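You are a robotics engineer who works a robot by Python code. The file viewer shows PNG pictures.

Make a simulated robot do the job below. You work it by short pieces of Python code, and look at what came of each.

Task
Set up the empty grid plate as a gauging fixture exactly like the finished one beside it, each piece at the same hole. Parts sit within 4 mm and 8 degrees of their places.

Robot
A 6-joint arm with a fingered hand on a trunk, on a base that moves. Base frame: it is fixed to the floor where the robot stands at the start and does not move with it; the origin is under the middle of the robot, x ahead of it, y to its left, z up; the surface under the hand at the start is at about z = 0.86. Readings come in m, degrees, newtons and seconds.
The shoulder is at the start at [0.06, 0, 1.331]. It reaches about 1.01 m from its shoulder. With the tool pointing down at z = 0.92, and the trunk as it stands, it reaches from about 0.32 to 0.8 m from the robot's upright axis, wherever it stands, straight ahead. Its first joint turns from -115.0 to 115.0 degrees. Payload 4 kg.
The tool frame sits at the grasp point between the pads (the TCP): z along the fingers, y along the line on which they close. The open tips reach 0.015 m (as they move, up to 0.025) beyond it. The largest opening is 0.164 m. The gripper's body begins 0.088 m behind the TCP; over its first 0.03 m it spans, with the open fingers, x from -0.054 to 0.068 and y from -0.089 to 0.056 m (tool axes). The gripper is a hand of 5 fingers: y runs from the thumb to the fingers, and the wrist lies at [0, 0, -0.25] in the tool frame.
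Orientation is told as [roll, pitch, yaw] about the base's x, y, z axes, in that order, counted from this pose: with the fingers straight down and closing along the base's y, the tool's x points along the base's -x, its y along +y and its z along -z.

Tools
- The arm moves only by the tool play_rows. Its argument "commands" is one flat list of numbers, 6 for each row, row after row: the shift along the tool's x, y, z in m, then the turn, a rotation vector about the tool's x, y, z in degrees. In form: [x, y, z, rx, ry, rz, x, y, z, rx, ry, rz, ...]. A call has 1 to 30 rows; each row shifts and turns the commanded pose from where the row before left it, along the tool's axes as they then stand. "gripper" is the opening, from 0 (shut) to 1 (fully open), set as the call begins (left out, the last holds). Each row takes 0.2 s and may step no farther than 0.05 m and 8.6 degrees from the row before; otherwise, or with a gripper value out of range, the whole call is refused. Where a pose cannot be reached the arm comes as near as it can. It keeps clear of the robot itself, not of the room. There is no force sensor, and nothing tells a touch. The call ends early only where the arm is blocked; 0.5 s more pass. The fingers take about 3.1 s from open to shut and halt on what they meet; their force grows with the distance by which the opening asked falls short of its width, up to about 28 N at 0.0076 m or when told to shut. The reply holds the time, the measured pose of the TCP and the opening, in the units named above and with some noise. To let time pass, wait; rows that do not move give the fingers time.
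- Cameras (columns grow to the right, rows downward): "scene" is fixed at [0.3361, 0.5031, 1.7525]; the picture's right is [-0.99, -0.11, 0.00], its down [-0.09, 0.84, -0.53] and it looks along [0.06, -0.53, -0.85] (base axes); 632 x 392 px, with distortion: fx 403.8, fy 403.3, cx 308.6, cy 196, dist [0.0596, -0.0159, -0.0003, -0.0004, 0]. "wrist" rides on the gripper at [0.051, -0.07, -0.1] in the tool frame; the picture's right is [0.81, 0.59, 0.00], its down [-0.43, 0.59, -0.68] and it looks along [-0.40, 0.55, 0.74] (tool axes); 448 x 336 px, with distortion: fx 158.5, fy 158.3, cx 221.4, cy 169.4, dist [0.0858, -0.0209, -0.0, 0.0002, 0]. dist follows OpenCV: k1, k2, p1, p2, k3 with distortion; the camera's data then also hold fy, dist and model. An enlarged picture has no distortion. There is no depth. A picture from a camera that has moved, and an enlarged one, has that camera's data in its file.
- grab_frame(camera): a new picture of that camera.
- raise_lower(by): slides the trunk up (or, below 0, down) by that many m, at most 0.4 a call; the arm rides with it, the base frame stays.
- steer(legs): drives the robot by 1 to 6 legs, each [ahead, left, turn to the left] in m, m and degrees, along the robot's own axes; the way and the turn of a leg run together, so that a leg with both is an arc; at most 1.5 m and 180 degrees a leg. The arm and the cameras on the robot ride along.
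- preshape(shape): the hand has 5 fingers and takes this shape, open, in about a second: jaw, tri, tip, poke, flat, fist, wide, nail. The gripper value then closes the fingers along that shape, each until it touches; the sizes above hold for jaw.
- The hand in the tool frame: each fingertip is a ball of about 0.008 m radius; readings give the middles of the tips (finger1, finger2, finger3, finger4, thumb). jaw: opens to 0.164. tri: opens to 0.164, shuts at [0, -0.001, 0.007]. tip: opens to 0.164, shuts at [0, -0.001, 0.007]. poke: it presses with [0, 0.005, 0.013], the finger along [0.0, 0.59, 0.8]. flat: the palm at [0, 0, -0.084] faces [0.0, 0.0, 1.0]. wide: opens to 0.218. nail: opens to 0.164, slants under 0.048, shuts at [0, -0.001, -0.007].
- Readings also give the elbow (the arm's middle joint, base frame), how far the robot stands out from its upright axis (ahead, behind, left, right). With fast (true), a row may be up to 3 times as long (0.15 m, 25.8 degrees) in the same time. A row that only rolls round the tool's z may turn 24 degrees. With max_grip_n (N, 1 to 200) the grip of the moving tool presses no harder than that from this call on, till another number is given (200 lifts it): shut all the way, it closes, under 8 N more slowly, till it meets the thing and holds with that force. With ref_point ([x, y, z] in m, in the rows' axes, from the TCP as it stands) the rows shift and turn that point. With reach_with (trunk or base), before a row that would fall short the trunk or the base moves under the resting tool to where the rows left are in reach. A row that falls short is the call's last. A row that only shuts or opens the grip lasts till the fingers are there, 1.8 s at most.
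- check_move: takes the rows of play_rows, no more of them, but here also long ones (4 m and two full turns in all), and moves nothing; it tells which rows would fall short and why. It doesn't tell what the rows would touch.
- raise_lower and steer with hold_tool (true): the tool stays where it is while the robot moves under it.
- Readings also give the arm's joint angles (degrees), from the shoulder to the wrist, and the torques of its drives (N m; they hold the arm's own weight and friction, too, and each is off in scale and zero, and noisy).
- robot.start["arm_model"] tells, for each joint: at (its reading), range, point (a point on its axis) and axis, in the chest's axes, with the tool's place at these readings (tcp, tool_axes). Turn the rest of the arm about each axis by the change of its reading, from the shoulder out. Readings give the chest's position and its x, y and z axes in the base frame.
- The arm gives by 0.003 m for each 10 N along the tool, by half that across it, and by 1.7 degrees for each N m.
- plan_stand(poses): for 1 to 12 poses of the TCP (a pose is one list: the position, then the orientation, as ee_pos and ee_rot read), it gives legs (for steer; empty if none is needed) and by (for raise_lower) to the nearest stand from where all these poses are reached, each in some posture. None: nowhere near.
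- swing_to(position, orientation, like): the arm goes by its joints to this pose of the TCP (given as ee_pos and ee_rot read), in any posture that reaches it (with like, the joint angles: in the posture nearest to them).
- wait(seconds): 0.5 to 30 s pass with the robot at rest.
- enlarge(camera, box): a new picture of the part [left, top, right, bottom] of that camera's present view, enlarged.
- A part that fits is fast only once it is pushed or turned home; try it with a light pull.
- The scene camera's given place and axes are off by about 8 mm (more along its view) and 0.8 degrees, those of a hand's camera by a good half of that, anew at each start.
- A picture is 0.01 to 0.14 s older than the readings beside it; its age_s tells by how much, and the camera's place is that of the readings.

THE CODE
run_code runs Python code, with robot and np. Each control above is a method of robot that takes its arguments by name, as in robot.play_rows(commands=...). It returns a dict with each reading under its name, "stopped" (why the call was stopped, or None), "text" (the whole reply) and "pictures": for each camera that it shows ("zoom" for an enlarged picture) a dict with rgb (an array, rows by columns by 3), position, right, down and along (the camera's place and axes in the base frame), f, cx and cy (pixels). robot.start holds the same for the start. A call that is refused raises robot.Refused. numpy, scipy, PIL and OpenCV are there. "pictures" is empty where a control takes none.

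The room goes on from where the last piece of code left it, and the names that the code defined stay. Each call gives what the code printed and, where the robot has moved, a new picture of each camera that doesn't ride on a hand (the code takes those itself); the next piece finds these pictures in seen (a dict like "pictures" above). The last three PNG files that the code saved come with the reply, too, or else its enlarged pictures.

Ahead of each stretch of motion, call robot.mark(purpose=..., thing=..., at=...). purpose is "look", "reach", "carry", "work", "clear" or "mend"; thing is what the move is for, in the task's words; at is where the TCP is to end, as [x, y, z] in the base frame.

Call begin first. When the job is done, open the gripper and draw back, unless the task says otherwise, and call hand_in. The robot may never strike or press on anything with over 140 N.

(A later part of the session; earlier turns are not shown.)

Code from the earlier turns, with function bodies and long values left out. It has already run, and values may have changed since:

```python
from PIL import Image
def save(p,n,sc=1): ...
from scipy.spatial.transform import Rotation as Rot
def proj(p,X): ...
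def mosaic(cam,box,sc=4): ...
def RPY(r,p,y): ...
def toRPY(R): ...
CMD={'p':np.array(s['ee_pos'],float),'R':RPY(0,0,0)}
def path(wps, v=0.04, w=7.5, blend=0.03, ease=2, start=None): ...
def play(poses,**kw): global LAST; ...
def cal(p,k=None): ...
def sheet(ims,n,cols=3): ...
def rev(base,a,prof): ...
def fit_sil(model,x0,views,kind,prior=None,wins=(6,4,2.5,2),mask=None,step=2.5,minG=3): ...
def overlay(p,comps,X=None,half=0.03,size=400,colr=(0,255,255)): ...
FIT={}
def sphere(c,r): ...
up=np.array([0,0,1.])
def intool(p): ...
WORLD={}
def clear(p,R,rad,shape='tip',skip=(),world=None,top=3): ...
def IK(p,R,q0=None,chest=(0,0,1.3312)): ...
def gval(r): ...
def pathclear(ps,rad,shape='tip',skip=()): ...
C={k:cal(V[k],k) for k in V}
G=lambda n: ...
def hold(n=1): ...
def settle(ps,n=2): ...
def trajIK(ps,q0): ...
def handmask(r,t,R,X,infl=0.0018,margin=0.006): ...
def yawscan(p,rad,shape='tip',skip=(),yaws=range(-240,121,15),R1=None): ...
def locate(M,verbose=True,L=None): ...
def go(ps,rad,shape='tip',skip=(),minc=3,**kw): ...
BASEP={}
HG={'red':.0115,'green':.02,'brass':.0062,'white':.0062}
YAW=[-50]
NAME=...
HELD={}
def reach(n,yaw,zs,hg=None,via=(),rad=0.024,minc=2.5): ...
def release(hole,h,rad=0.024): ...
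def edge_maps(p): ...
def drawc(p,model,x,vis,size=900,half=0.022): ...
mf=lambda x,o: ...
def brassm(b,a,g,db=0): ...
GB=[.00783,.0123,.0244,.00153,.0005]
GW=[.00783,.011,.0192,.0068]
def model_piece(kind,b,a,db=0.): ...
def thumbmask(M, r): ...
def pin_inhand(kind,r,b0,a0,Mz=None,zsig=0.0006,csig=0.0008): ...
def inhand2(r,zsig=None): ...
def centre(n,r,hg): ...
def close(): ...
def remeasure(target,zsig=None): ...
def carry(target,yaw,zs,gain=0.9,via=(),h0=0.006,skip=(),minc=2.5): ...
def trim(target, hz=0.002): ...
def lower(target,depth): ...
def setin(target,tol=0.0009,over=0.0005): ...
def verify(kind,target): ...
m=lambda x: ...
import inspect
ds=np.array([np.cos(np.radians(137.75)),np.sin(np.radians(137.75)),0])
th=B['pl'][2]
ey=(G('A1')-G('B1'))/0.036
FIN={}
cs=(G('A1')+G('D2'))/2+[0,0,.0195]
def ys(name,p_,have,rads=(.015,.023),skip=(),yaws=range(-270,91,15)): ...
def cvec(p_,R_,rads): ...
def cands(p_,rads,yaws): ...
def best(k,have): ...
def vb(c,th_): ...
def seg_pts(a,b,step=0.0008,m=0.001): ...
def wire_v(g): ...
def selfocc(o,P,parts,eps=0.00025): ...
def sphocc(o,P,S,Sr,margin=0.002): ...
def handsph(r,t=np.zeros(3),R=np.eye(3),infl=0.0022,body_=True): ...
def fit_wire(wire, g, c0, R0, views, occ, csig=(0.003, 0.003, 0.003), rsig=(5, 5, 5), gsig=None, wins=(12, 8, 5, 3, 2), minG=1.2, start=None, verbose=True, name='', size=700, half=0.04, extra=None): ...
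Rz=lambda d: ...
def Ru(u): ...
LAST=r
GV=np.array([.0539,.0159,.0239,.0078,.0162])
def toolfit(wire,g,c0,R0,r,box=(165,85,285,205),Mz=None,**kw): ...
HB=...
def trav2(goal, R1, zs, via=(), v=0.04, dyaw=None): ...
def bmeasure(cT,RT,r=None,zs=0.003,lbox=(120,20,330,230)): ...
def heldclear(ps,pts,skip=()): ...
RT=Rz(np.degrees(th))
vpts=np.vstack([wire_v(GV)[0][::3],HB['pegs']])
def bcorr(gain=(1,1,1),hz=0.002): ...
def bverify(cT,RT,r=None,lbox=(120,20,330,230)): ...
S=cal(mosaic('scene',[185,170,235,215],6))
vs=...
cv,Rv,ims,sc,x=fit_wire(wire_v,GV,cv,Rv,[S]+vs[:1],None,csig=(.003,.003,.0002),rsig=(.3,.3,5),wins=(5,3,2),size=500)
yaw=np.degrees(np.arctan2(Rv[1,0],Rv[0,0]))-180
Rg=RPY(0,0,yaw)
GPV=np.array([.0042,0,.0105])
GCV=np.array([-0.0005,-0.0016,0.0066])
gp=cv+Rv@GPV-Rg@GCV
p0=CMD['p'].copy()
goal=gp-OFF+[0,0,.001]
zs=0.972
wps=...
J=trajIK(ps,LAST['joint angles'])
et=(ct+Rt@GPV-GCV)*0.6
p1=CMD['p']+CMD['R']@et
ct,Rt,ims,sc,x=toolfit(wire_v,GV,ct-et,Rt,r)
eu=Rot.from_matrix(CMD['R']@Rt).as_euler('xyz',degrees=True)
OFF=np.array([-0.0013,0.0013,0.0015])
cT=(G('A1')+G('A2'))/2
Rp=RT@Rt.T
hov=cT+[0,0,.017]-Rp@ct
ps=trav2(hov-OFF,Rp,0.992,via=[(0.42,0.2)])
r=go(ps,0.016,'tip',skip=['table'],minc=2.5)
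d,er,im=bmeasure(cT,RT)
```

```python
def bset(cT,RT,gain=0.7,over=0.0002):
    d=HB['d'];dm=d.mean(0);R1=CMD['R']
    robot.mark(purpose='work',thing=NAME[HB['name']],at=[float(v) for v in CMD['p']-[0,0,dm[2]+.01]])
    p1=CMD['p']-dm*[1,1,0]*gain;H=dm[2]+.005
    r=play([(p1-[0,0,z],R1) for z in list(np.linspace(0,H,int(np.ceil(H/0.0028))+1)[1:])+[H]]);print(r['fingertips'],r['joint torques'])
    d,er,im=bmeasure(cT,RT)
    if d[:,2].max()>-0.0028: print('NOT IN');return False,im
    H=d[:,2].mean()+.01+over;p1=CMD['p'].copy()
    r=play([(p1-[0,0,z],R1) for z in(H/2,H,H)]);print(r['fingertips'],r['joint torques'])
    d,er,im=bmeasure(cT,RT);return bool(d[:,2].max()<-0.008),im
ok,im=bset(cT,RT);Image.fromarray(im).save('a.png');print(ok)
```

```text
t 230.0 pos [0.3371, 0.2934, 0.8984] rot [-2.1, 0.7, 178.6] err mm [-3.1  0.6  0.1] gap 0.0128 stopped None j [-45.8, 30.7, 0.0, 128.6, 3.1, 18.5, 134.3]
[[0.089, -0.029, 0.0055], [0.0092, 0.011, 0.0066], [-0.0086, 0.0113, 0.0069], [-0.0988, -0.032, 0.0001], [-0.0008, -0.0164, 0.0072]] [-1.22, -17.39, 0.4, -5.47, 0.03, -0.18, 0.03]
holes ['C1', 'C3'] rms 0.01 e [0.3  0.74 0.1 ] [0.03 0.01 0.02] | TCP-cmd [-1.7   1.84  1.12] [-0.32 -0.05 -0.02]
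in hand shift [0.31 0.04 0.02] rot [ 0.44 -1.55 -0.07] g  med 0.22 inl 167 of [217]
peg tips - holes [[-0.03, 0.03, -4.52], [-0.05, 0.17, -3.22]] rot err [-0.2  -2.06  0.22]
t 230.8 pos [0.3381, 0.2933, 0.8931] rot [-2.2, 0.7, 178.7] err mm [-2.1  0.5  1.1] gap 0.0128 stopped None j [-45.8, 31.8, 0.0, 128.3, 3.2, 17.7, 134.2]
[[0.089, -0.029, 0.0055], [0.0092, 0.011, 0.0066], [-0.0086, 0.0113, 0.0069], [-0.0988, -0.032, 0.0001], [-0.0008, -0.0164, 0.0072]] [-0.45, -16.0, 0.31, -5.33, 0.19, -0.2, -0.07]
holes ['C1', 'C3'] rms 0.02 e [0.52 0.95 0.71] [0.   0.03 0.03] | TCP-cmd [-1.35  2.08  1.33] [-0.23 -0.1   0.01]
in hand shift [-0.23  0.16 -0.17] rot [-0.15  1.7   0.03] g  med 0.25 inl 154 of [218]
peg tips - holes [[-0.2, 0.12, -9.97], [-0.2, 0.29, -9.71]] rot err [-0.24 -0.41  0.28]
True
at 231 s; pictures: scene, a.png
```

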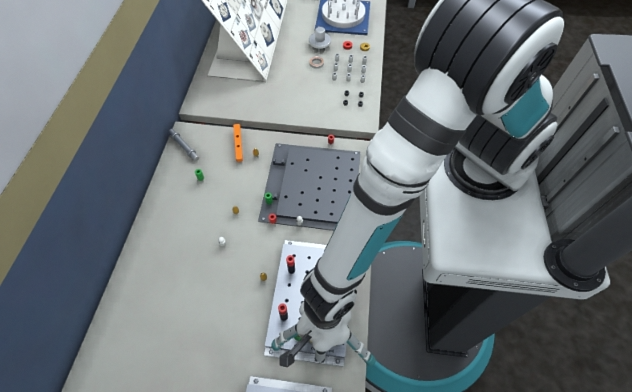

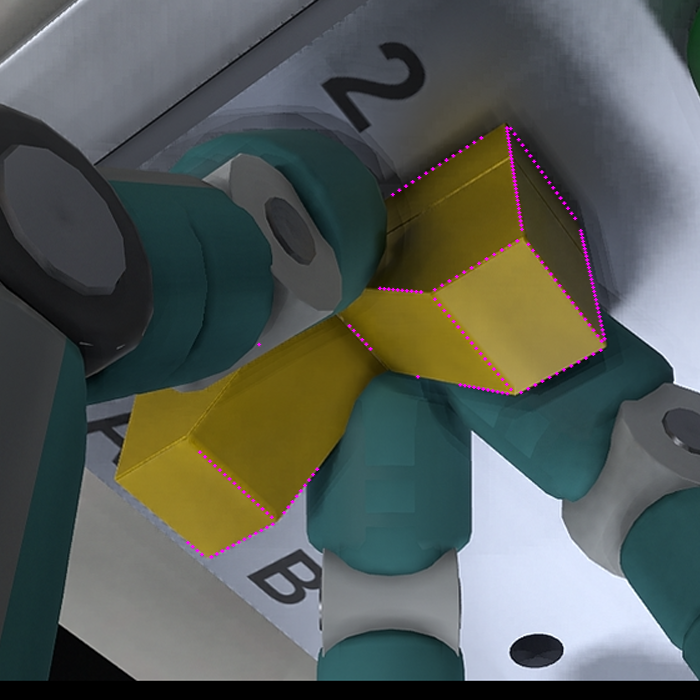

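```python
robot.mark(purpose='clear',thing=NAME['v'],at=[float(v) for v in CMD['p']+[0,0,.05]])
r=play(hold(2),gripper=gval(0.024));print(r['fingertips'])
c,R_,im=bverify(cT,RT);Image.fromarray(im).save('a.png')
WORLD['VA']=FIN['VA']
HG['white']=0.0082
for n in('white2','white3'):
    print(n,BASEP[n]);yawscan(BASEP[n]+[0,0,.0152],[.015,.024],skip=[n,'table','rflange'],yaws=range(-250,90,10))
print('E2');yawscan(G('E2')+[0,0,.0152],[.015,.021],skip=['plate','pflange','table'],yaws=range(-250,90,5))
print(GB,GW,WORLD['rflange'],WORLD['rack'])
sheet([overlay(C[k],model_piece('white',BASEP[n],up),size=400,half=0.025) for n in('white1','white2','white3') for k in('M0','M1')],'b.png',3)
```

```text
t 232.7 pos [0.3376, 0.2932, 0.8928] rot [-2.2, 0.7, 178.7] err mm [-2.6  0.4  0.8] gap 0.0333 stopped None j [-45.8, 31.8, 0.0, 128.4, 3.3, 17.6, 134.1]
[[0.1116, -0.0359, -0.0105], [0.0141, 0.0202, 0.0078], [-0.0153, 0.0215, 0.0057], [-0.1122, -0.0363, -0.0115], [0.0002, -0.0235, 0.0069]]
VERIFY shift [-0.25  0.18  0.01] rot [-0.23 -0.37  0.24] g  med 0.22 inl 240 of [357]
white2 [0.4185 0.0237 0.8732]
-250:-4E4 -240:-8cradle1 -230:-15green1 -220:-1green1 -210:-1rack -200:-1rack -190:-1rack -180:-1rack -170:-1rack -160:-1rack -150:-1rack -140:-1rack -130:-1rack -120:-1rack -110:-6E4 -100:-1rack -90:-1rack -80:-0rack -70:-0plate -60:-1rack -50:-1rack -40:-1rack -30:-9cradle1 -20:-7green1 -10:-11green1 0:-1rack 10:-1rack 20:-1rack 30:-1rack 40:-1rack 50:-1rack 60:-1rack 70:0rack
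white3 [0.5972 0.0971 0.8692]
-240:33brass2 -230:30brass2 -220:30brass2 -210:21brass4 -200:6brass4 -190:8brass4 -180:24brass4 -170:34brass2 -160:31brass2 -150:30brass2 -140:11red_s2 -130:-1red_s2 -120:9red_s2 -110:23green1 -100:14brass2 -90:-2brass2 -80:-15brass2 -70:-0brass2 -60:11brass4 -50:5brass4 -40:17brass4 -30:36brass2 -20:32brass2 -10:30brass2 0:19red_s2 10:2red_s2 20:3red_s2 30:20red_s2 40:20brass2 50:4brass2 60:-11brass2 70:-6brass2 80:9brass2
E2
-225:4VD -220:1VD -215:-1VD -210:-6E4 -205:-11E4 -200:-13E4 -195:-12E4 -190:-12VD -185:-12VD -180:-12VD -175:-12VD -170:-12VD -165:-12VD -160:-12VD -155:-12VD -150:-11VD -145:-10VD -140:-9VD -135:-8VD -130:-6VD -125:-3VD -120:-0VD -115:3VD -110:6VD -105:9VD -100:12VD -95:10VD -90:8VD -85:6VD -80:3VD -75:1VD -70:-2VD -65:-4VD -60:-7VD -55:-9VD -50:-11VD -45:-12VD -40:-12VD -35:-12VD -30:-12VD -25:-12VD -20:-12VD -15:-12VD -10:-12VD -5:-11VD 0:-9VD 5:-9VD 10:-10E4 15:-13E4 20:-13E4 25:-12VD 30:-12VD 35:-12VD 40:-12VD 45:-12VD 50:-12VD 55:-12VD 60:-12VD 65:-12VD 70:-10VD 75:-9VD 80:-8VD 85:-6VD
[0.00783, 0.0123, 0.0244, 0.00153, 0.0005] [0.00783, 0.011, 0.0192, 0.0068] ('box', array([ 0.3998, -0.0981,  0.861 ]), np.float64(-0.02177520263502854), array([0.1205, 0.1275, 0.002 ])) ('box', array([ 0.3779, -0.0986,  0.8665]), np.float64(-0.02177520263502854), array([0.0987, 0.1107, 0.0075]))
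at 233 s; pictures: scene, a.png, b.png
```

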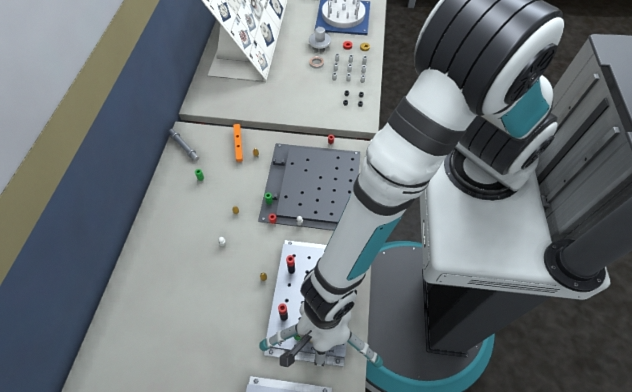

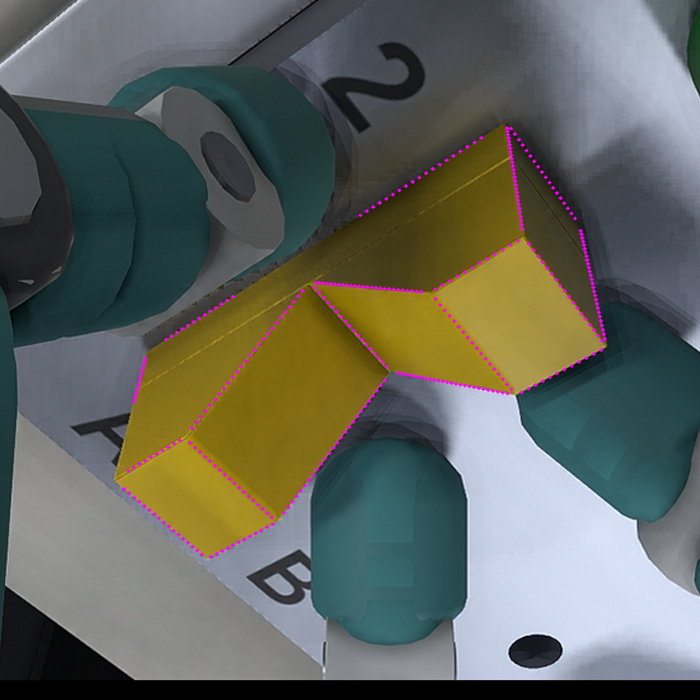

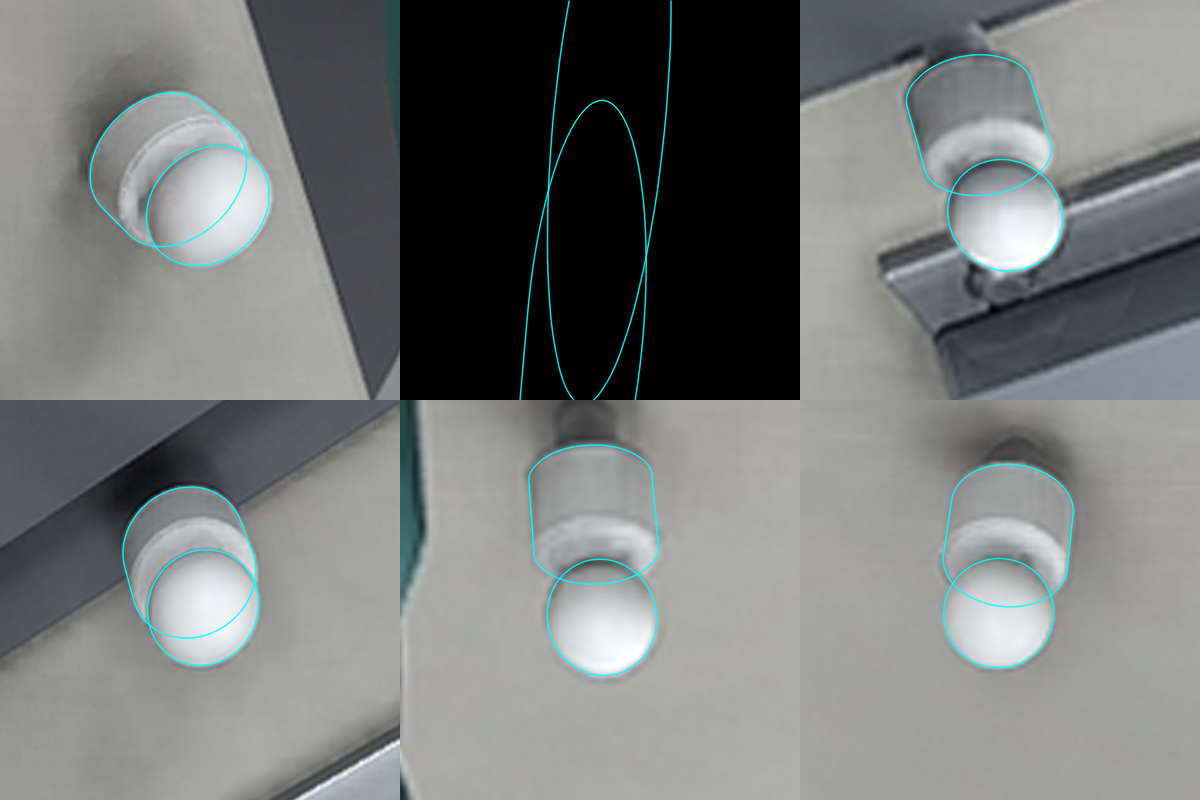

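```python
W0={k:v for k,v in WORLD.items() if k not in('plate','table','pflange','shaft')}
W1=dict(W0,E2=FIN['E2'])
sc_=np.array([.773,-.19,.8712]);print(FIT['shaft'])
for dy in(0,-4,-7):
  for off in(0,.005,.01,.015):
    Rg=RPY(0,0,-42.25+dy);gp=sc_+ds*off-Rg@[0,-.0016,.0066]
    o=[clear(gp,Rg,.024,'tiplight',world=W0,top=1)[0]]
    for y,s_ in((np.degrees(th)-90,1),(np.degrees(th)+90,-1)):
        Rp=RPY(0,0,y+dy);pp=cs+ey*off*s_-Rp@[0,-.0016,.0066]
        o+=[min(clear(pp,Rp,q,'tip',world=W,top=1)[0] for q in(.017,.022)) for W in(W0,W1)]
    print(dy,off,o)
W2=dict(W0,**{k:FIN[k] for k in('shaftP','col1','col2')})
print([(y,min(clear(G('E2')+[0,0,.0152],RPY(0,0,y),q,'tip',world=W2,top=1)[0] for q in(.015,.021))) for y in(-110,-105,-100,-95,-90)])
```

```text
[ 0.7727 -0.1897  0.8712  2.4043  0.1314  0.0079  0.0118  0.0405  0.0059]
0 0 [(-8.8, 'wall', 'f4'), (9.3, 'A3', 'f2'), (9.3, 'A3', 'f2'), (16.8, 'VA', 'f3'), (-7.2, 'E2', 'f1')]
0 0.005 [(-5.0, 'wall', 'f4'), (5.2, 'A3', 'f2'), (5.2, 'A3', 'f2'), (12.2, 'VA', 'f4'), (-7.1, 'E2', 'f1')]
0 0.01 [(-1.3, 'wall', 'f4'), (1.5, 'A3', 'f2'), (1.5, 'A3', 'f2'), (7.3, 'VA', 'f4'), (-4.6, 'E2', 'f1')]
0 0.015 [(2.5, 'wall', 'f4'), (-1.5, 'A3', 'f2'), (-1.5, 'A3', 'f2'), (2.4, 'VA', 'f4'), (-0.9, 'E2', 'f1')]
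-4 0 [(-4.1, 'wall', 'f3'), (11.1, 'A3', 'f2'), (11.1, 'A3', 'f2'), (14.5, 'VA', 'f3'), (-13.2, 'E2', 'f1')]
-4 0.005 [(-0.3, 'wall', 'f3'), (6.7, 'A3', 'f2'), (6.7, 'A3', 'f2'), (11.1, 'VA', 'f4'), (-10.2, 'E2', 'f1')]
-4 0.01 [(3.5, 'wall', 'f3'), (2.6, 'A3', 'f2'), (2.6, 'A3', 'f2'), (6.5, 'VA', 'f4'), (-6.7, 'E2', 'f1')]
-4 0.015 [(7.3, 'wall', 'f3'), (-1.0, 'A3', 'f2'), (-1.0, 'A3', 'f2'), (2.2, 'VA', 'f4'), (-1.8, 'E2', 'f1')]
-7 0 [(-4.5, 'wall', 'f3'), (12.7, 'A3', 'f2'), (12.7, 'A3', 'f2'), (10.9, 'A3', 'f4'), (-13.2, 'E2', 'f1')]
-7 0.005 [(-0.7, 'wall', 'f3'), (8.2, 'A3', 'f2'), (8.2, 'A3', 'f2'), (7.3, 'A3', 'f4'), (-9.7, 'E2', 'f1')]
-7 0.01 [(3.1, 'wall', 'f3'), (3.9, 'A3', 'f2'), (3.9, 'A3', 'f2'), (4.3, 'A3', 'f4'), (-5.9, 'E2', 'f1')]
-7 0.015 [(6.8, 'wall', 'f3'), (-0.1, 'A3', 'f2'), (-0.1, 'A3', 'f2'), (2.0, 'A3', 'f4'), (-1.0, 'E2', 'f1')]
[(-110, (2.2, 'shaftP', 'f1')), (-105, (-6.4, 'shaftP', 'f1')), (-100, (-15.3, 'shaftP', 'f1')), (-95, (-12.4, 'shaftP', 'f1')), (-90, (-4.7, 'shaftP', 'f1'))]
at 233 s; pictures: none, as the robot has not moved
```

```python
HG['white']=0.0075;YAW[0]=toRPY(CMD['R'])[2]-360;print(YAW)
e,im=reach('white3',-150,0.975,via=[(0.42,0.23)])
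e,im=centre('white3',LAST,HG['white']);Image.fromarray(im).save('a.png')
```

```text
[np.float64(-181.30514611204734)]
rows 20 min clearance (5.4, 'VA', 'f3', 0) joint margin 17.6
t 237.2 pos [0.598, 0.098, 0.8826] rot [0.1, -0.2, -149.9] err mm [-0.9  1.6  0.4] gap 0.0319 stopped None j [-10.2, 46.6, 0.0, 98.7, -0.2, 34.6, 70.4]
no holes; from readings
white seen at [0.11 1.19 1.32] tilt [ 0.03 -0.01] bias 0.02 0.03 [89, 65]
to centre [-0.64  0.49  2.04]
no holes; from readings
white seen at [0.14 1.15 1.31] 0.02 [133, 90] to centre [-0.61  0.45  2.03] TCP-cmd [-0.5  2.   0.8]
at 237 s; pictures: scene, a.png
```

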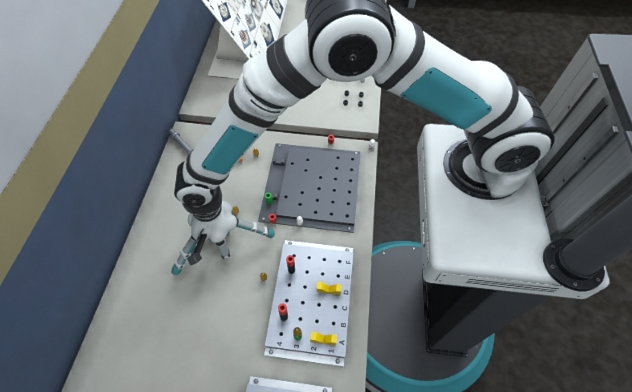

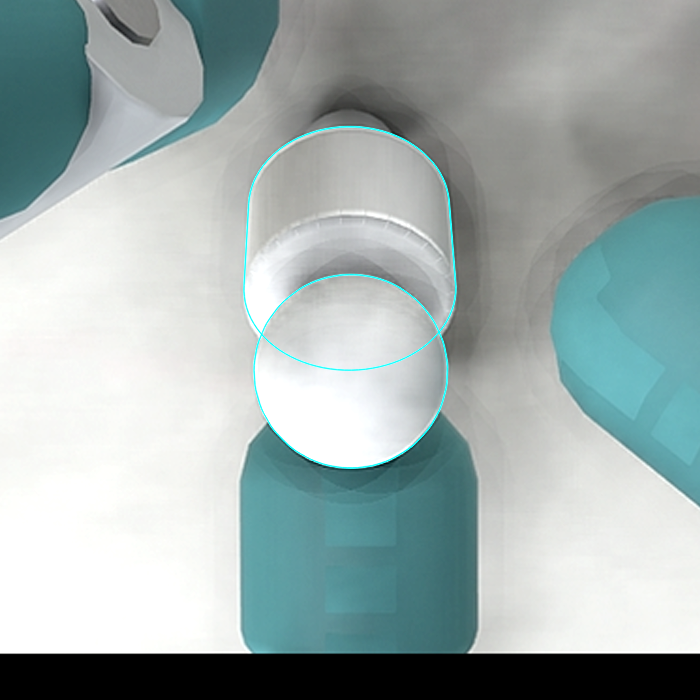

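```python
Mz=mosaic('wrist',[190,105,265,195],6);pT=intool(Mz);mk=handmask(LAST,np.zeros(3),np.eye(3),HELD['b']+HELD['a']*.013)
b0=HELD['b'].copy();a0=HELD['a'].copy();print(b0*1000)
def wm(b,a,g): return [rev(b,a,[(0,g[0]-g[4]),(g[4],g[0]),(g[1]-g[4],g[0]),(g[1],g[0]-g[4])]),sphere(b+a*g[2],g[3])]
for fix in('collar',0,0.0007,0.0013):
    if fix=='collar': m=lambda x:wm(x[:3],a0,[.00783,*x[3:6],.0005]);x0=[*b0,*GW[1:]]
    else: m=lambda x:wm(np.r_[x[:2],b0[2]+fix],a0,[*x[2:6],.0005]);x0=[*b0[:2],*GW]
    x,e,nn=fit_sil(m,x0,[pT],'any',mask=mk,wins=(8,5,3,2),step=2,minG=1.2);print(fix,(x*1000).round(2),e,nn)
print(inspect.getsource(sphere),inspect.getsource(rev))
```

```text
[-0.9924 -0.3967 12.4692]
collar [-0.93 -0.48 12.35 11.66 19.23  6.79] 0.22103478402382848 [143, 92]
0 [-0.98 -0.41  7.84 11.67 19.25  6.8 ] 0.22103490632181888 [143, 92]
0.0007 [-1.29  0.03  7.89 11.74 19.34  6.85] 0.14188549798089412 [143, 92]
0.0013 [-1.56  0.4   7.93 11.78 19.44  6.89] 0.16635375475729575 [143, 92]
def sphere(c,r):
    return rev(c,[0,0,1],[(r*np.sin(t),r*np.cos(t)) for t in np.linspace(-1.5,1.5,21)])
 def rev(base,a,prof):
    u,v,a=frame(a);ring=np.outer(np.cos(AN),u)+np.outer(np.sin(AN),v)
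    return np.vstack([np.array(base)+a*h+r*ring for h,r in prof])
at 237 s; pictures: 984_zoom.png, 985_zoom.png, 986_zoom.png
```

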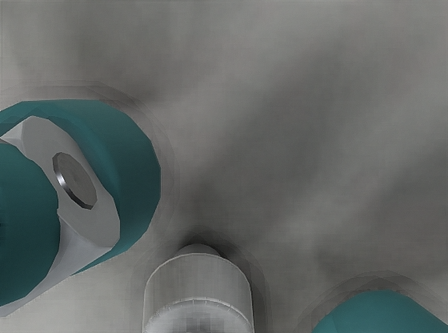

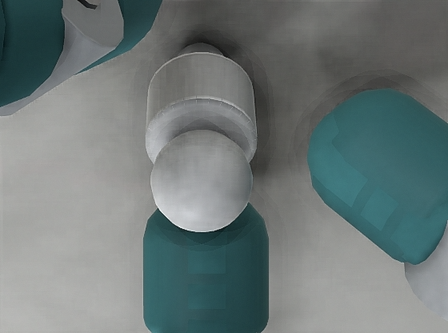

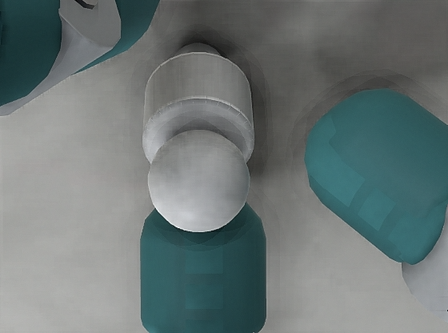

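```python
GW=[.00783,.0117,.01927,.0068]
im=close();Image.fromarray(im).save('a.png')
```

```text
t 237.6 pos [0.5978, 0.0981, 0.8863] rot [0.2, -0.1, -149.9] err mm [-0.4  1.1  2.1] gap 0.0319 stopped None j [-10.4, 46.2, 0.0, 99.0, -0.2, 34.7, 70.7]
t 239.9 pos [0.5977, 0.0981, 0.8859] rot [0.1, -0.1, -149.9] err mm [-0.5  1.1  1.7] gap 0.0122 stopped None j [-10.4, 46.3, 0.0, 99.0, -0.2, 34.7, 70.6]
[[0.0921, -0.0292, 0.0024], [0.0084, 0.0105, 0.007], [-0.0098, 0.0142, 0.0054], [-0.092, -0.03, 0.0025], [-0.0004, -0.0109, 0.0066]]
pin tips [[-1.7, 1.4, 24.5], [-1.7, 1.4, 24.5], [-1.7, 1.4, 24.5]] base [-2.01  1.39 14.47] tilt [-1.77 -0.03] at tips [-2.2  1.4] circ [-2.7  2.6 13.6] 0.21 [48, 95]
at 240 s; pictures: scene, a.png
```

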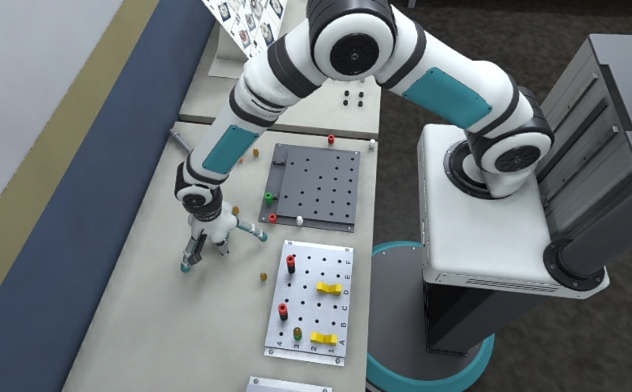

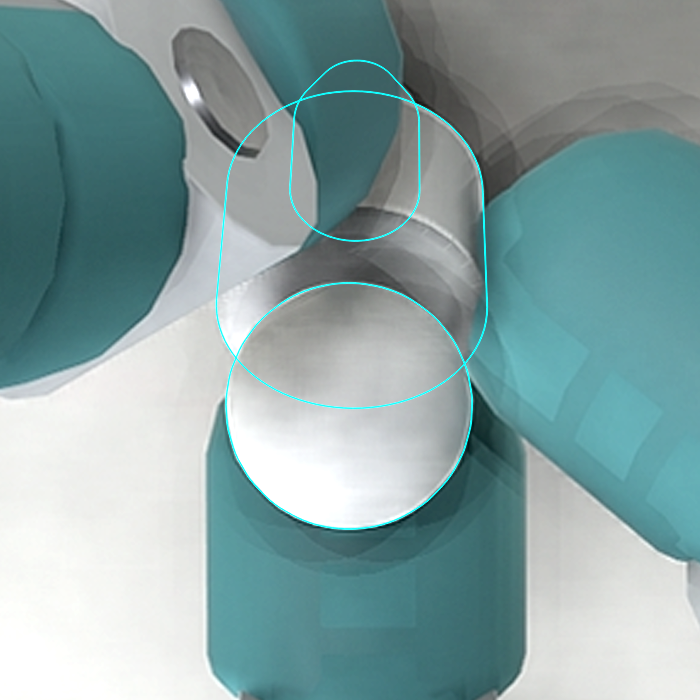

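```python
tg=G('E2')
d,im=carry(tg,-100,0.985,h0=0.0065);Image.fromarray(im).save('a.png');save(HELD['view'][0],'b.png')
```

```text
rows 18 min clearance (10.0, 'VD', 'f2', 16) joint margin 6.8
t 243.7 pos [0.3464, 0.1539, 0.9028] rot [-0.1, -1.9, -100.1] err mm [-3.4  0.3 -1.9] gap 0.0117 stopped None j [-29.1, 25.3, 0.0, 139.4, -4.6, 16.5, 43.6]
[[0.0888, -0.0295, 0.0054], [0.0084, 0.0105, 0.007], [-0.0092, 0.0141, 0.0058], [-0.0888, -0.0292, 0.0048], [0.0003, -0.0118, 0.0058]]
holes ['C1', 'C2', 'D3', 'D4', 'E1', 'F4'] rms 0.06 e [0.53 1.71 0.35] [-0.1   0.01 -0.03] | TCP-cmd [-2.57  2.46 -1.28] [-0.23  0.1  -0.07]
pin tips [[-1.3, 1.3, 24.5], [-1.4, 1.3, 24.5], [-1.4, 1.3, 24.5]] base [-1.71  1.23 14.49] tilt [-2.08 -0.39] at tips [-2.   1.2] circ [-2.5  1.9 13.9] 0.15 [42, 94]
axis [-0.006 -0.003  1.   ] peg tip - target [-1.35  1.43  3.7 ]
at 244 s; pictures: scene, a.png, b.png
```

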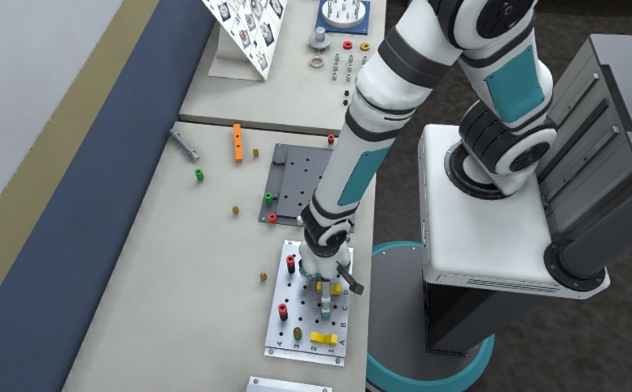

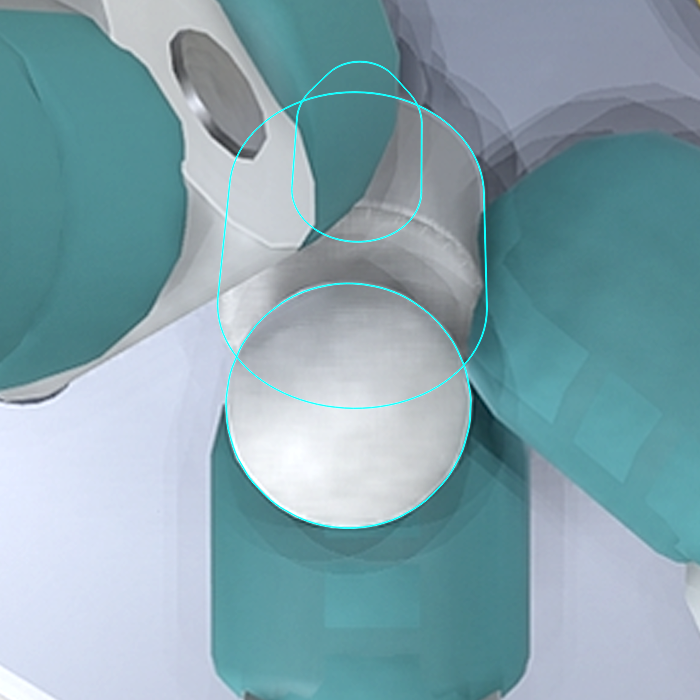

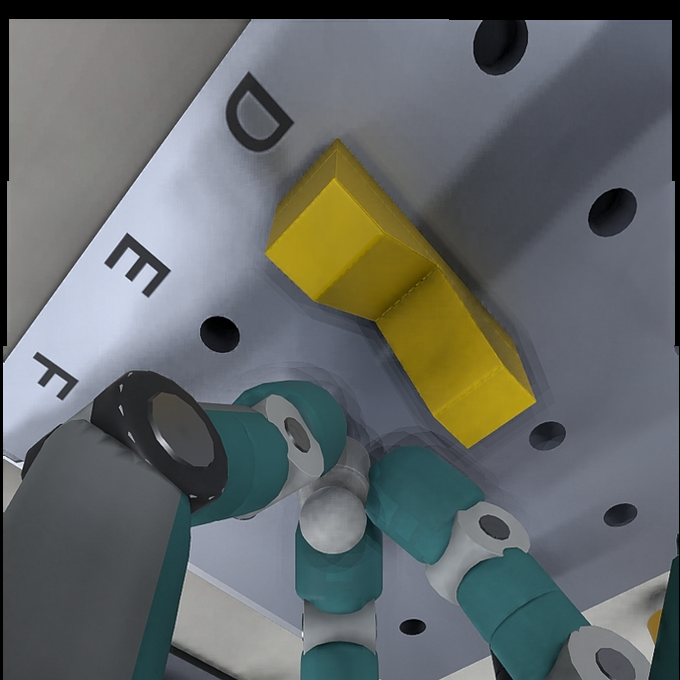

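```python
def trim2(target,hz=0.0015,k=0.6):
    d,aw=HELD['d'],HELD['aw'];R0_=CMD['R'];tip=HELD['b']-HELD['a']*.01;R1=R0_
    if np.degrees(np.arccos(aw[2]))>2.0: R1=Rot.from_rotvec(np.cross(aw,up)*0.85).as_matrix()@R0_
    dev=HELD['view'][2]-CMD['p']-OFF
    p0=CMD['p']+R0_@tip-R1@tip-(d-k*dev)*[1,1,0]-[0,0,max(0,d[2]-hz-0.3*min(dev[2],0))]
    play([((p0+CMD['p'])/2*[0,0,1]+p0*[1,1,0],R1),(p0,R1),(p0,R1)]);return remeasure(target)
d,im=trim2(tg);Image.fromarray(im).save('a.png')
```

```text
t 244.4 pos [0.3491, 0.1532, 0.9018] rot [-0.1, -1.8, -100.1] err mm [-1.3  0.3  0.1] gap 0.0117 stopped None j [-28.8, 25.5, 0.0, 139.3, -4.6, 16.3, 43.3]
holes ['C2', 'D3', 'D4', 'E1', 'F4'] rms 0.03 e [1.09 1.11 0.55] [-0.04 -0.04  0.01] | TCP-cmd [-1.65  1.78  0.82] [-0.13  0.02 -0.06]
pin tips [[-1.4, 1.3, 24.5], [-1.4, 1.3, 24.5], [-1.4, 1.3, 24.5]] base [-1.71  1.25 14.49] tilt [-2.06 -0.43] at tips [-2.   1.2] circ [-2.5  1.9 13.9] 0.16 [44, 94]
axis [-0.008 -0.004  1.   ] peg tip - target [0.21 0.05 2.76]
at 244 s; pictures: scene, a.png
```

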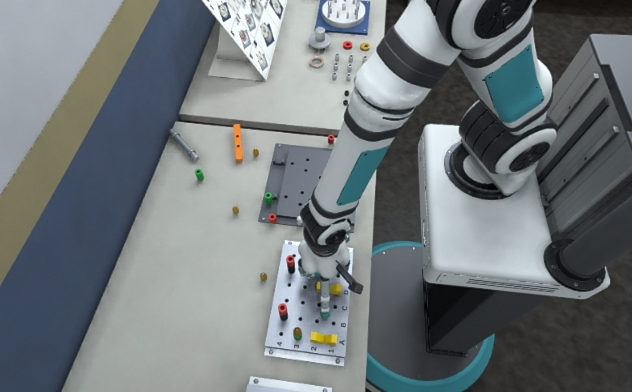

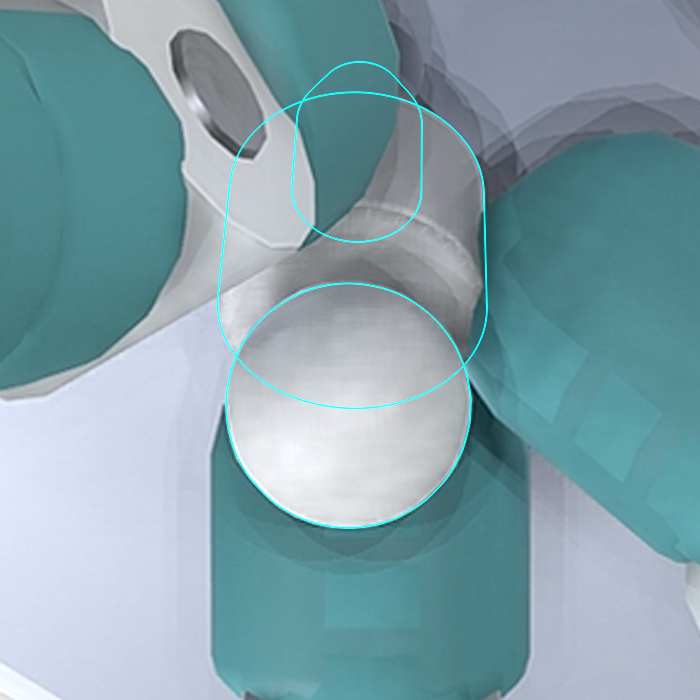

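```python
ok,ims=setin(tg,over=-0.001);print(ok)
if ok:
    release('E2',.026,rad=0.021);WORLD['E2']=FIN['E2']
    b,a,im=verify('white',tg);Image.fromarray(im).save('a.png')
else: Image.fromarray(ims[-1]).save('a.png')
```

```text
t 245.5 pos [0.3489, 0.1532, 0.8949] rot [-0.2, -1.9, -100.1] err mm [-1.3  0.4  1. ] gap 0.0116 stopped None j [-28.8, 27.0, 0.0, 138.9, -4.9, 15.3, 43.7]
[[0.0888, -0.0295, 0.0054], [0.0084, 0.0105, 0.007], [-0.0084, 0.0135, 0.0058], [-0.0888, -0.0292, 0.0048], [0.0003, -0.0118, 0.0058]] [-0.21, -15.51, 0.59, -4.58, -0.04, -0.18, -0.06]
holes ['C1', 'C2', 'D3', 'D4', 'E1', 'F2', 'F4'] rms 0.09 e [ 0.41  0.3  -0.83] [-0.11 -0.13 -0.05] | TCP-cmd [-1.56  2.47  0.96] [-0.23  0.16 -0.04]
pin tips [[-1.2, 0.7, 24.5], [-1.3, 0.8, 24.5], [-1.2, 0.7, 24.5]] base [-1.65  0.89 14.49] tilt [-2.47  0.84] at tips [-2.  1.] circ [-1.9  1.6 13.6] 0.23 [50, 94]
axis [ 0.015 -0.014  1.   ] peg tip - target [-0.52  0.87 -4.85]
t 246.3 pos [0.3502, 0.1544, 0.8916] rot [0.0, -1.7, -100.1] err mm [-0.   1.6  1.9] gap 0.0117 stopped None j [-28.9, 27.7, 0.0, 138.7, -5.0, 14.7, 43.8]
[[0.0888, -0.0295, 0.0054], [0.0082, 0.0108, 0.0053], [-0.0102, 0.0131, 0.0059], [-0.0888, -0.0292, 0.0048], [0.0003, -0.0118, 0.0058]] [-0.1, -13.38, 0.29, -3.47, 0.08, -0.2, -0.1]
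holes ['C1', 'C2', 'D3', 'D4', 'E1', 'F2', 'F4'] rms 0.05 e [ 0.38  0.69 -0.11] [-0.02 -0.1   0.04] | TCP-cmd [-1.47  3.02  2.16] [-0.13  0.03 -0.05]
pin tips [[-2.0, 1.0, 24.5], [-2.0, 1.0, 24.6], [-2.0, 1.0, 24.6]] base [-2.27  1.01 14.55] tilt [-1.8  -0.05] at tips [-2.5  1. ] circ [-2.3  1.8 13.8] 0.19 [48, 92]
axis [-0.001 -0.001  1.   ] peg tip - target [-0.23  0.69 -7.86]
True
t 248.2 pos [0.3495, 0.1543, 0.8897] rot [0.0, -1.8, -100.1] err mm [-0.7  1.5 -0. ] gap 0.0308 stopped None j [-28.9, 27.9, 0.0, 138.7, -5.2, 14.5, 44.0]
[[0.1074, -0.0344, -0.0064], [0.0098, 0.0133, 0.004], [-0.0112, 0.0163, 0.0041], [-0.1084, -0.0343, -0.0059], [0.0002, -0.0168, 0.0036]]
VERIFY white base-target [0.28 0.03 0.54] tilt [-0.9  0.8] 0.23 [54, 96]
at 248 s; pictures: scene, a.png
```

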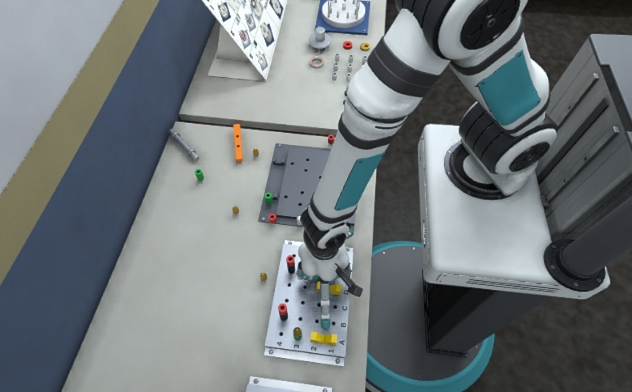

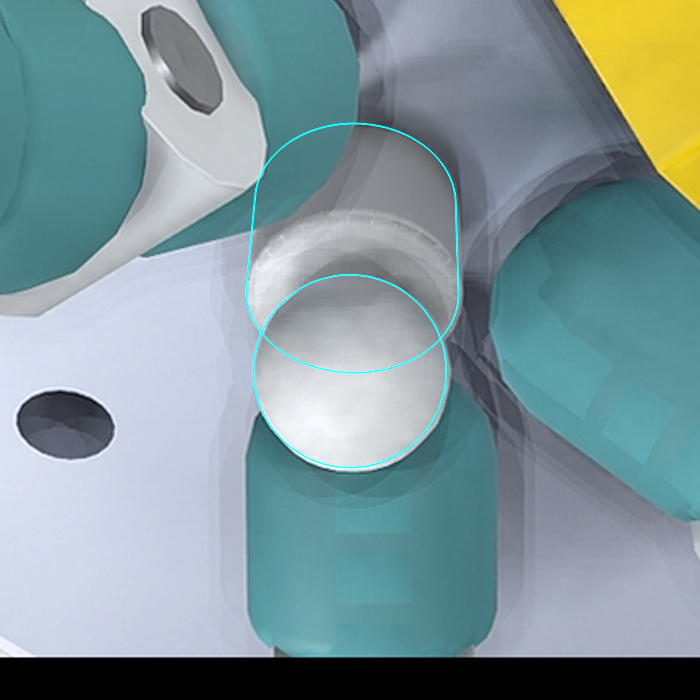

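```python
W0={k:v for k,v in WORLD.items() if k not in('plate','pflange','shaft','table')}
Rx=lambda d:Rot.from_euler('x',d,degrees=True).as_matrix()
ys_=np.degrees(FIT['shaft'][3])-180;cs0=FIT['shaft'][:3].copy();ds=np.array([np.cos(FIT['shaft'][3]),np.sin(FIT['shaft'][3]),0])
GCS=np.array([-.0005,-.0016,.0078])
for ln in(0,6,9):
 for dy in(-4,):
  for off in(.005,.008,.012):
    Rg=Rot.from_rotvec(ds*np.radians(-ln)).as_matrix()@RPY(0,0,ys_+dy);gp=cs0+ds*off-Rg@GCS
    o=[(-Rg[:,2]).round(2),clear(gp,Rg,.024,'tiplight',world=W0,top=2),clear(gp,Rg,.024,'tip',world={'t':WORLD['table']},top=1),IK(gp,Rg)[0][[3,5]]]
    for l2 in(6,10):
        Rp=Rot.from_rotvec(ey*np.radians(-l2)).as_matrix()@RPY(0,0,np.degrees(th)-90+dy);pp=cs+ey*off-Rp@GCS
        o+=[min(clear(pp,Rp,q,'tip',world=W0,top=1)[0] for q in(.017,.0225)),IK(pp,Rp)[0][[3,4,5]]]
    print(ln,dy,off,o)
print(-Rp[:,2],clear(pp,Rp,.0225,'tip',top=5))
```

```text
0 -4 0.005 [array([-0., -0.,  1.]), [(0.4, 'wall', 'f3'), (35.7, 'green3', 'f1')], [(4.7, 't', 'f2')], array([37.8, 64.4]), (10.0, 'A3', 'f2'), array([135.7, -18.7,  13.4]), (10.2, 'VD', 'f4'), array([137.6, -40.6,  11.4])]
0 -4 0.008 [array([-0., -0.,  1.]), [(2.7, 'wall', 'f3'), (35.1, 'green3', 'f1')], [(4.7, 't', 'f2')], array([39.5, 63.6]), (7.7, 'A3', 'f2'), array([135.3, -18.5,  13.6]), (7.5, 'VD', 'f4'), array([137.3, -39.9,  11.6])]
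0 -4 0.012 [array([-0., -0.,  1.]), [(5.7, 'wall', 'f3'), (34.1, 'green3', 'f1')], [(4.7, 't', 'f2')], array([41.6, 62.6]), (4.4, 'VD', 'f4'), array([134.8, -18.3,  14. ]), (4.1, 'VD', 'f4'), array([136.7, -39.1,  11.9])]
6 -4 0.005 [array([-0.07, -0.08,  0.99]), [(3.7, 'wall', 'f4'), (37.7, 'green3', 'f1')], [(2.4, 't', 'th')], array([44.8, 58.5]), (10.0, 'A3', 'f2'), array([135.7, -18.7,  13.4]), (10.2, 'VD', 'f4'), array([137.6, -40.6,  11.4])]
6 -4 0.008 [array([-0.07, -0.08,  0.99]), [(6.0, 'wall', 'f4'), (36.7, 'green3', 'f1')], [(2.4, 't', 'th')], array([46.2, 57.8]), (7.7, 'A3', 'f2'), array([135.3, -18.5,  13.6]), (7.5, 'VD', 'f4'), array([137.3, -39.9,  11.6])]
6 -4 0.012 [array([-0.07, -0.08,  0.99]), [(9.0, 'wall', 'f4'), (35.7, 'green3', 'f1')], [(2.4, 't', 'th')], array([48., 57.]), (4.4, 'VD', 'f4'), array([134.8, -18.3,  14. ]), (4.1, 'VD', 'f4'), array([136.7, -39.1,  11.9])]
9 -4 0.005 [array([-0.11, -0.12,  0.99]), [(4.1, 'wall', 'f4'), (37.9, 'green3', 'f1')], [(1.2, 't', 'th')], array([47.6, 56.1]), (10.0, 'A3', 'f2'), array([135.7, -18.7,  13.4]), (10.2, 'VD', 'f4'), array([137.6, -40.6,  11.4])]
9 -4 0.008 [array([-0.11, -0.12,  0.99]), [(6.3, 'wall', 'f4'), (37.0, 'green3', 'f1')], [(1.2, 't', 'th')], array([48.9, 55.4]), (7.7, 'A3', 'f2'), array([135.3, -18.5,  13.6]), (7.5, 'VD', 'f4'), array([137.3, -39.9,  11.6])]
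9 -4 0.012 [array([-0.11, -0.12,  0.99]), [(9.4, 'wall', 'f4'), (35.9, 'green3', 'f1')], [(1.2, 't', 'th')], array([50.5, 54.6]), (4.4, 'VD', 'f4'), array([134.8, -18.3,  14. ]), (4.1, 'VD', 'f4'), array([136.7, -39.1,  11.9])]
[-0.1736  0.0039  0.9848] [(4.1, 'VD', 'f4'), (7.7, 'A3', 'f2'), (8.3, 'plate', 'f4'), (10.6, 'VA', 'f2'), (18.3, 'pflange', 'f4')]
at 248 s; pictures: none, as the robot has not moved
```

```python
dy=-5;off=.008
Rg=Rot.from_rotvec(ds*np.radians(-6)).as_matrix()@RPY(0,0,ys_+dy);gp=cs0+ds*off-Rg@GCS
hov=gp+[-0.003,0,.032]-OFF
ps=trav2(hov,Rg,0.975,via=[(0.43,0.09)])
robot.mark(purpose='reach',thing=NAME['shaft'],at=[float(v) for v in gp])
pathclear([(p_+OFF,R_) for p_,R_ in ps[-6:]],.024,'tiplight')
r=go(ps,0.024,'tiplight',skip=['table','plate'],minc=2.5,gripper=gval(0.024));print(r['fingertips'])
M=mosaic('wrist',[60,0,400,300],4);p,(t,R)=locate(M);save(M,'a.png',0.8)
GS=FIT['shaft'][4:].copy()
def shaftm(c,a,g=GS,db=0.):
    L,r_,rc,pc,wc=g;r_=r_+db;rc=rc+db;ch=.0005
    return [rev(c,a,[(-L/2,r_-ch),(-L/2+ch,r_),(L/2-ch,r_),(L/2,r_-ch)])]+[rev(c,a,[(s*pc-wc/2,rc-ch),(s*pc-wc/2+ch,rc),(s*pc+wc/2-ch,rc),(s*pc+wc/2,rc-ch)]) for s in(1,-1)]
def fit_shaft(views,c0,a0,mk,csig=(.003,.003,.003),asig=(3,3),wins=(12,8,5,3,2),zdir=up,name='shaft',size=800):
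    v=np.cross(zdir,a0);v/=np.linalg.norm(v);w_=np.cross(a0,v);A=lambda x:(a0+v*x[3]+w_*x[4])/np.linalg.norm(a0+v*x[3]+w_*x[4])
    m=lambda x:shaftm(c0+x[:3],A(x),db=x[5])
    x,e,nn=fit_sil(m,np.zeros(6),views,'any',mask=mk,wins=wins,step=2.5,prior=lambda x:np.r_[x[:3]/np.array(csig),x[3:5]/np.radians(asig),x[5]/0.0001],minG=1.2)
    print(name,'shift',(x[:3]*1000).round(2),'yaw,pitch',np.degrees(x[3:5]).round(2),'bias',round(x[5]*1000,2),round(e,2),nn)
    return c0+x[:3],A(x),[overlay(q,m(x),size=size,half=0.075) for q in views]
c,a,ims=fit_shaft([p],cs0,ds,handmask(r,t,R,cs0),csig=(.003,.003,.0005),asig=(3,.3));Image.fromarray(ims[0]).save('b.png')
```

```text
[(9.0, 'wall', 'f3', 1), (9.0, 'wall', 'f3', 2), (9.0, 'wall', 'f3', 3)]
rows 26 min clearance (6.3, 'E2', 'f3', 0) joint margin 6.8
t 253.7 pos [0.7636, -0.1842, 0.9109] rot [5.8, 0.4, -47.4] err mm [-1.7  0.6  1.3] gap 0.0327 stopped None j [16.6, 68.1, 0.0, 51.3, 6.2, 58.0, -62.3]
[[0.1125, -0.0363, -0.0101], [0.0145, 0.0186, 0.0057], [-0.0139, 0.0194, 0.0072], [-0.113, -0.0362, -0.011], [0.0002, -0.0243, 0.0061]]
no holes; from readings
shaft shift [ 1.18 -0.21 -0.41] yaw,pitch [ 0.05 -0.02] bias 0.05 0.18 [204, 35, 17]
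at 254 s; pictures: scene, a.png, b.png
```

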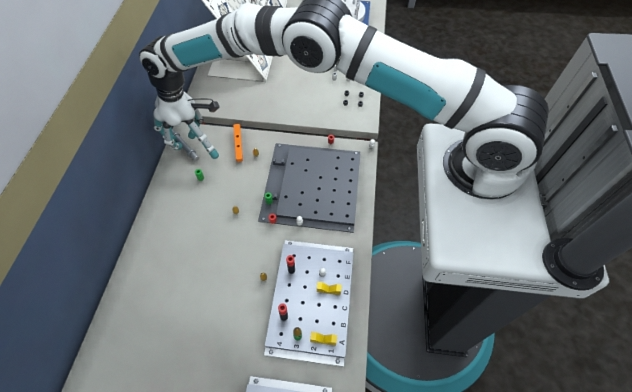

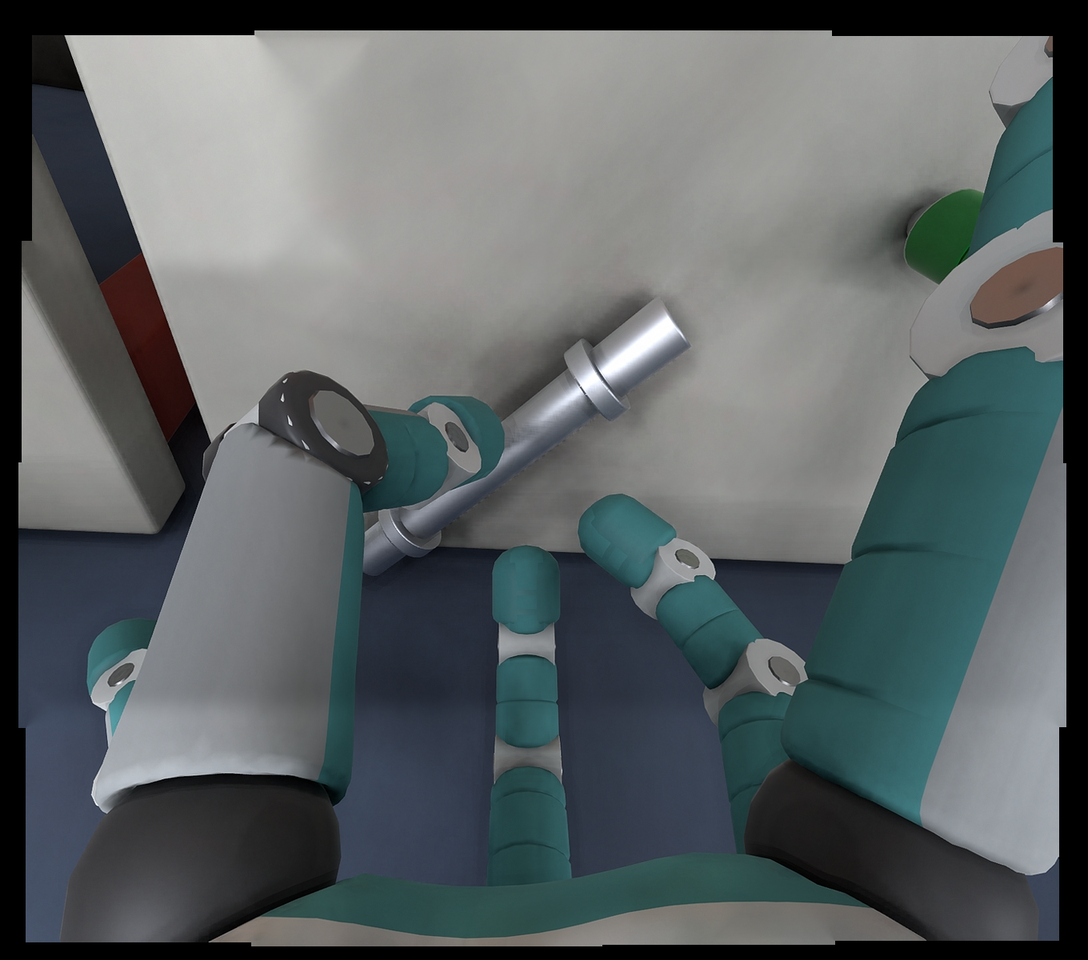

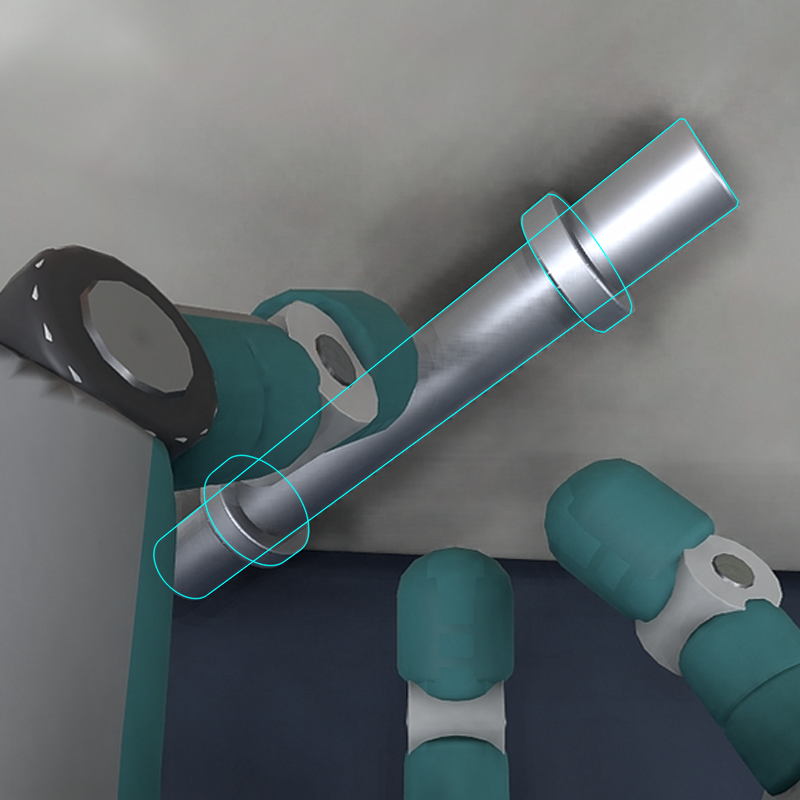

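```python
print('TCP-cmd',(t-CMD['p'])*1000)
e=(c+a*off)-(t+R@GCS)+[0,0,.0005];print(e*1000)
ps=settle(path([(CMD['p']+e*[1,1,.3],CMD['R']),(CMD['p']+e,CMD['R'])],v=0.010,ease=2,blend=0.003),1)
r=play(ps);print(r['fingertips'],r['joint torques'])
def shaft_tool(c0,a0,r,**kw):
    Mz=mosaic('wrist',[150,40,340,215],4);pT=intool(Mz)
    c,a,ims=fit_shaft([pT],c0,a0,handmask(r,np.zeros(3),np.eye(3),c0,margin=.0),zdir=np.array([0,0,-1.]),name='in hand',**kw)
    g=c-a*(c[0]/a[0]);print('axis at tool x=0',(g*1000).round(2),'centre',(c*1000).round(2),'dir',a.round(4));return c,a,ims[0]
at_=R.T@a;ct_=GCS-at_*off
ct_,at_,im=shaft_tool(ct_,at_,r,csig=(.003,.003,.002),asig=(1,.5));Image.fromarray(im).save('b.png')
```

```text
TCP-cmd [-1.3026  1.1751  0.8479]
[  4.1917  -0.0853 -31.2607]
t 255.4 pos [0.7694, -0.1852, 0.8813] rot [5.8, 0.4, -47.4] err mm [-0.1 -0.3  2.9] gap 0.0327 stopped None j [16.4, 72.7, 0.0, 47.2, 6.2, 57.5, -62.2]
[[0.1125, -0.0363, -0.0101], [0.0145, 0.0186, 0.0057], [-0.0139, 0.0194, 0.0072], [-0.113, -0.0362, -0.011], [0.0002, -0.0243, 0.0061]] [-0.38, -28.98, 0.37, -10.14, 0.03, 0.07, -0.02]
in hand shift [ 0.28 -1.42  2.26] yaw,pitch [-1.22 -1.43] bias 0.15 0.36 [280, 31, 16]
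axis at tool x=0 [ 0.   -2.86 10.26] centre [-8.19 -2.31 10.06] dir [ 0.9974 -0.0678  0.0253]
at 255 s; pictures: scene, b.png
```

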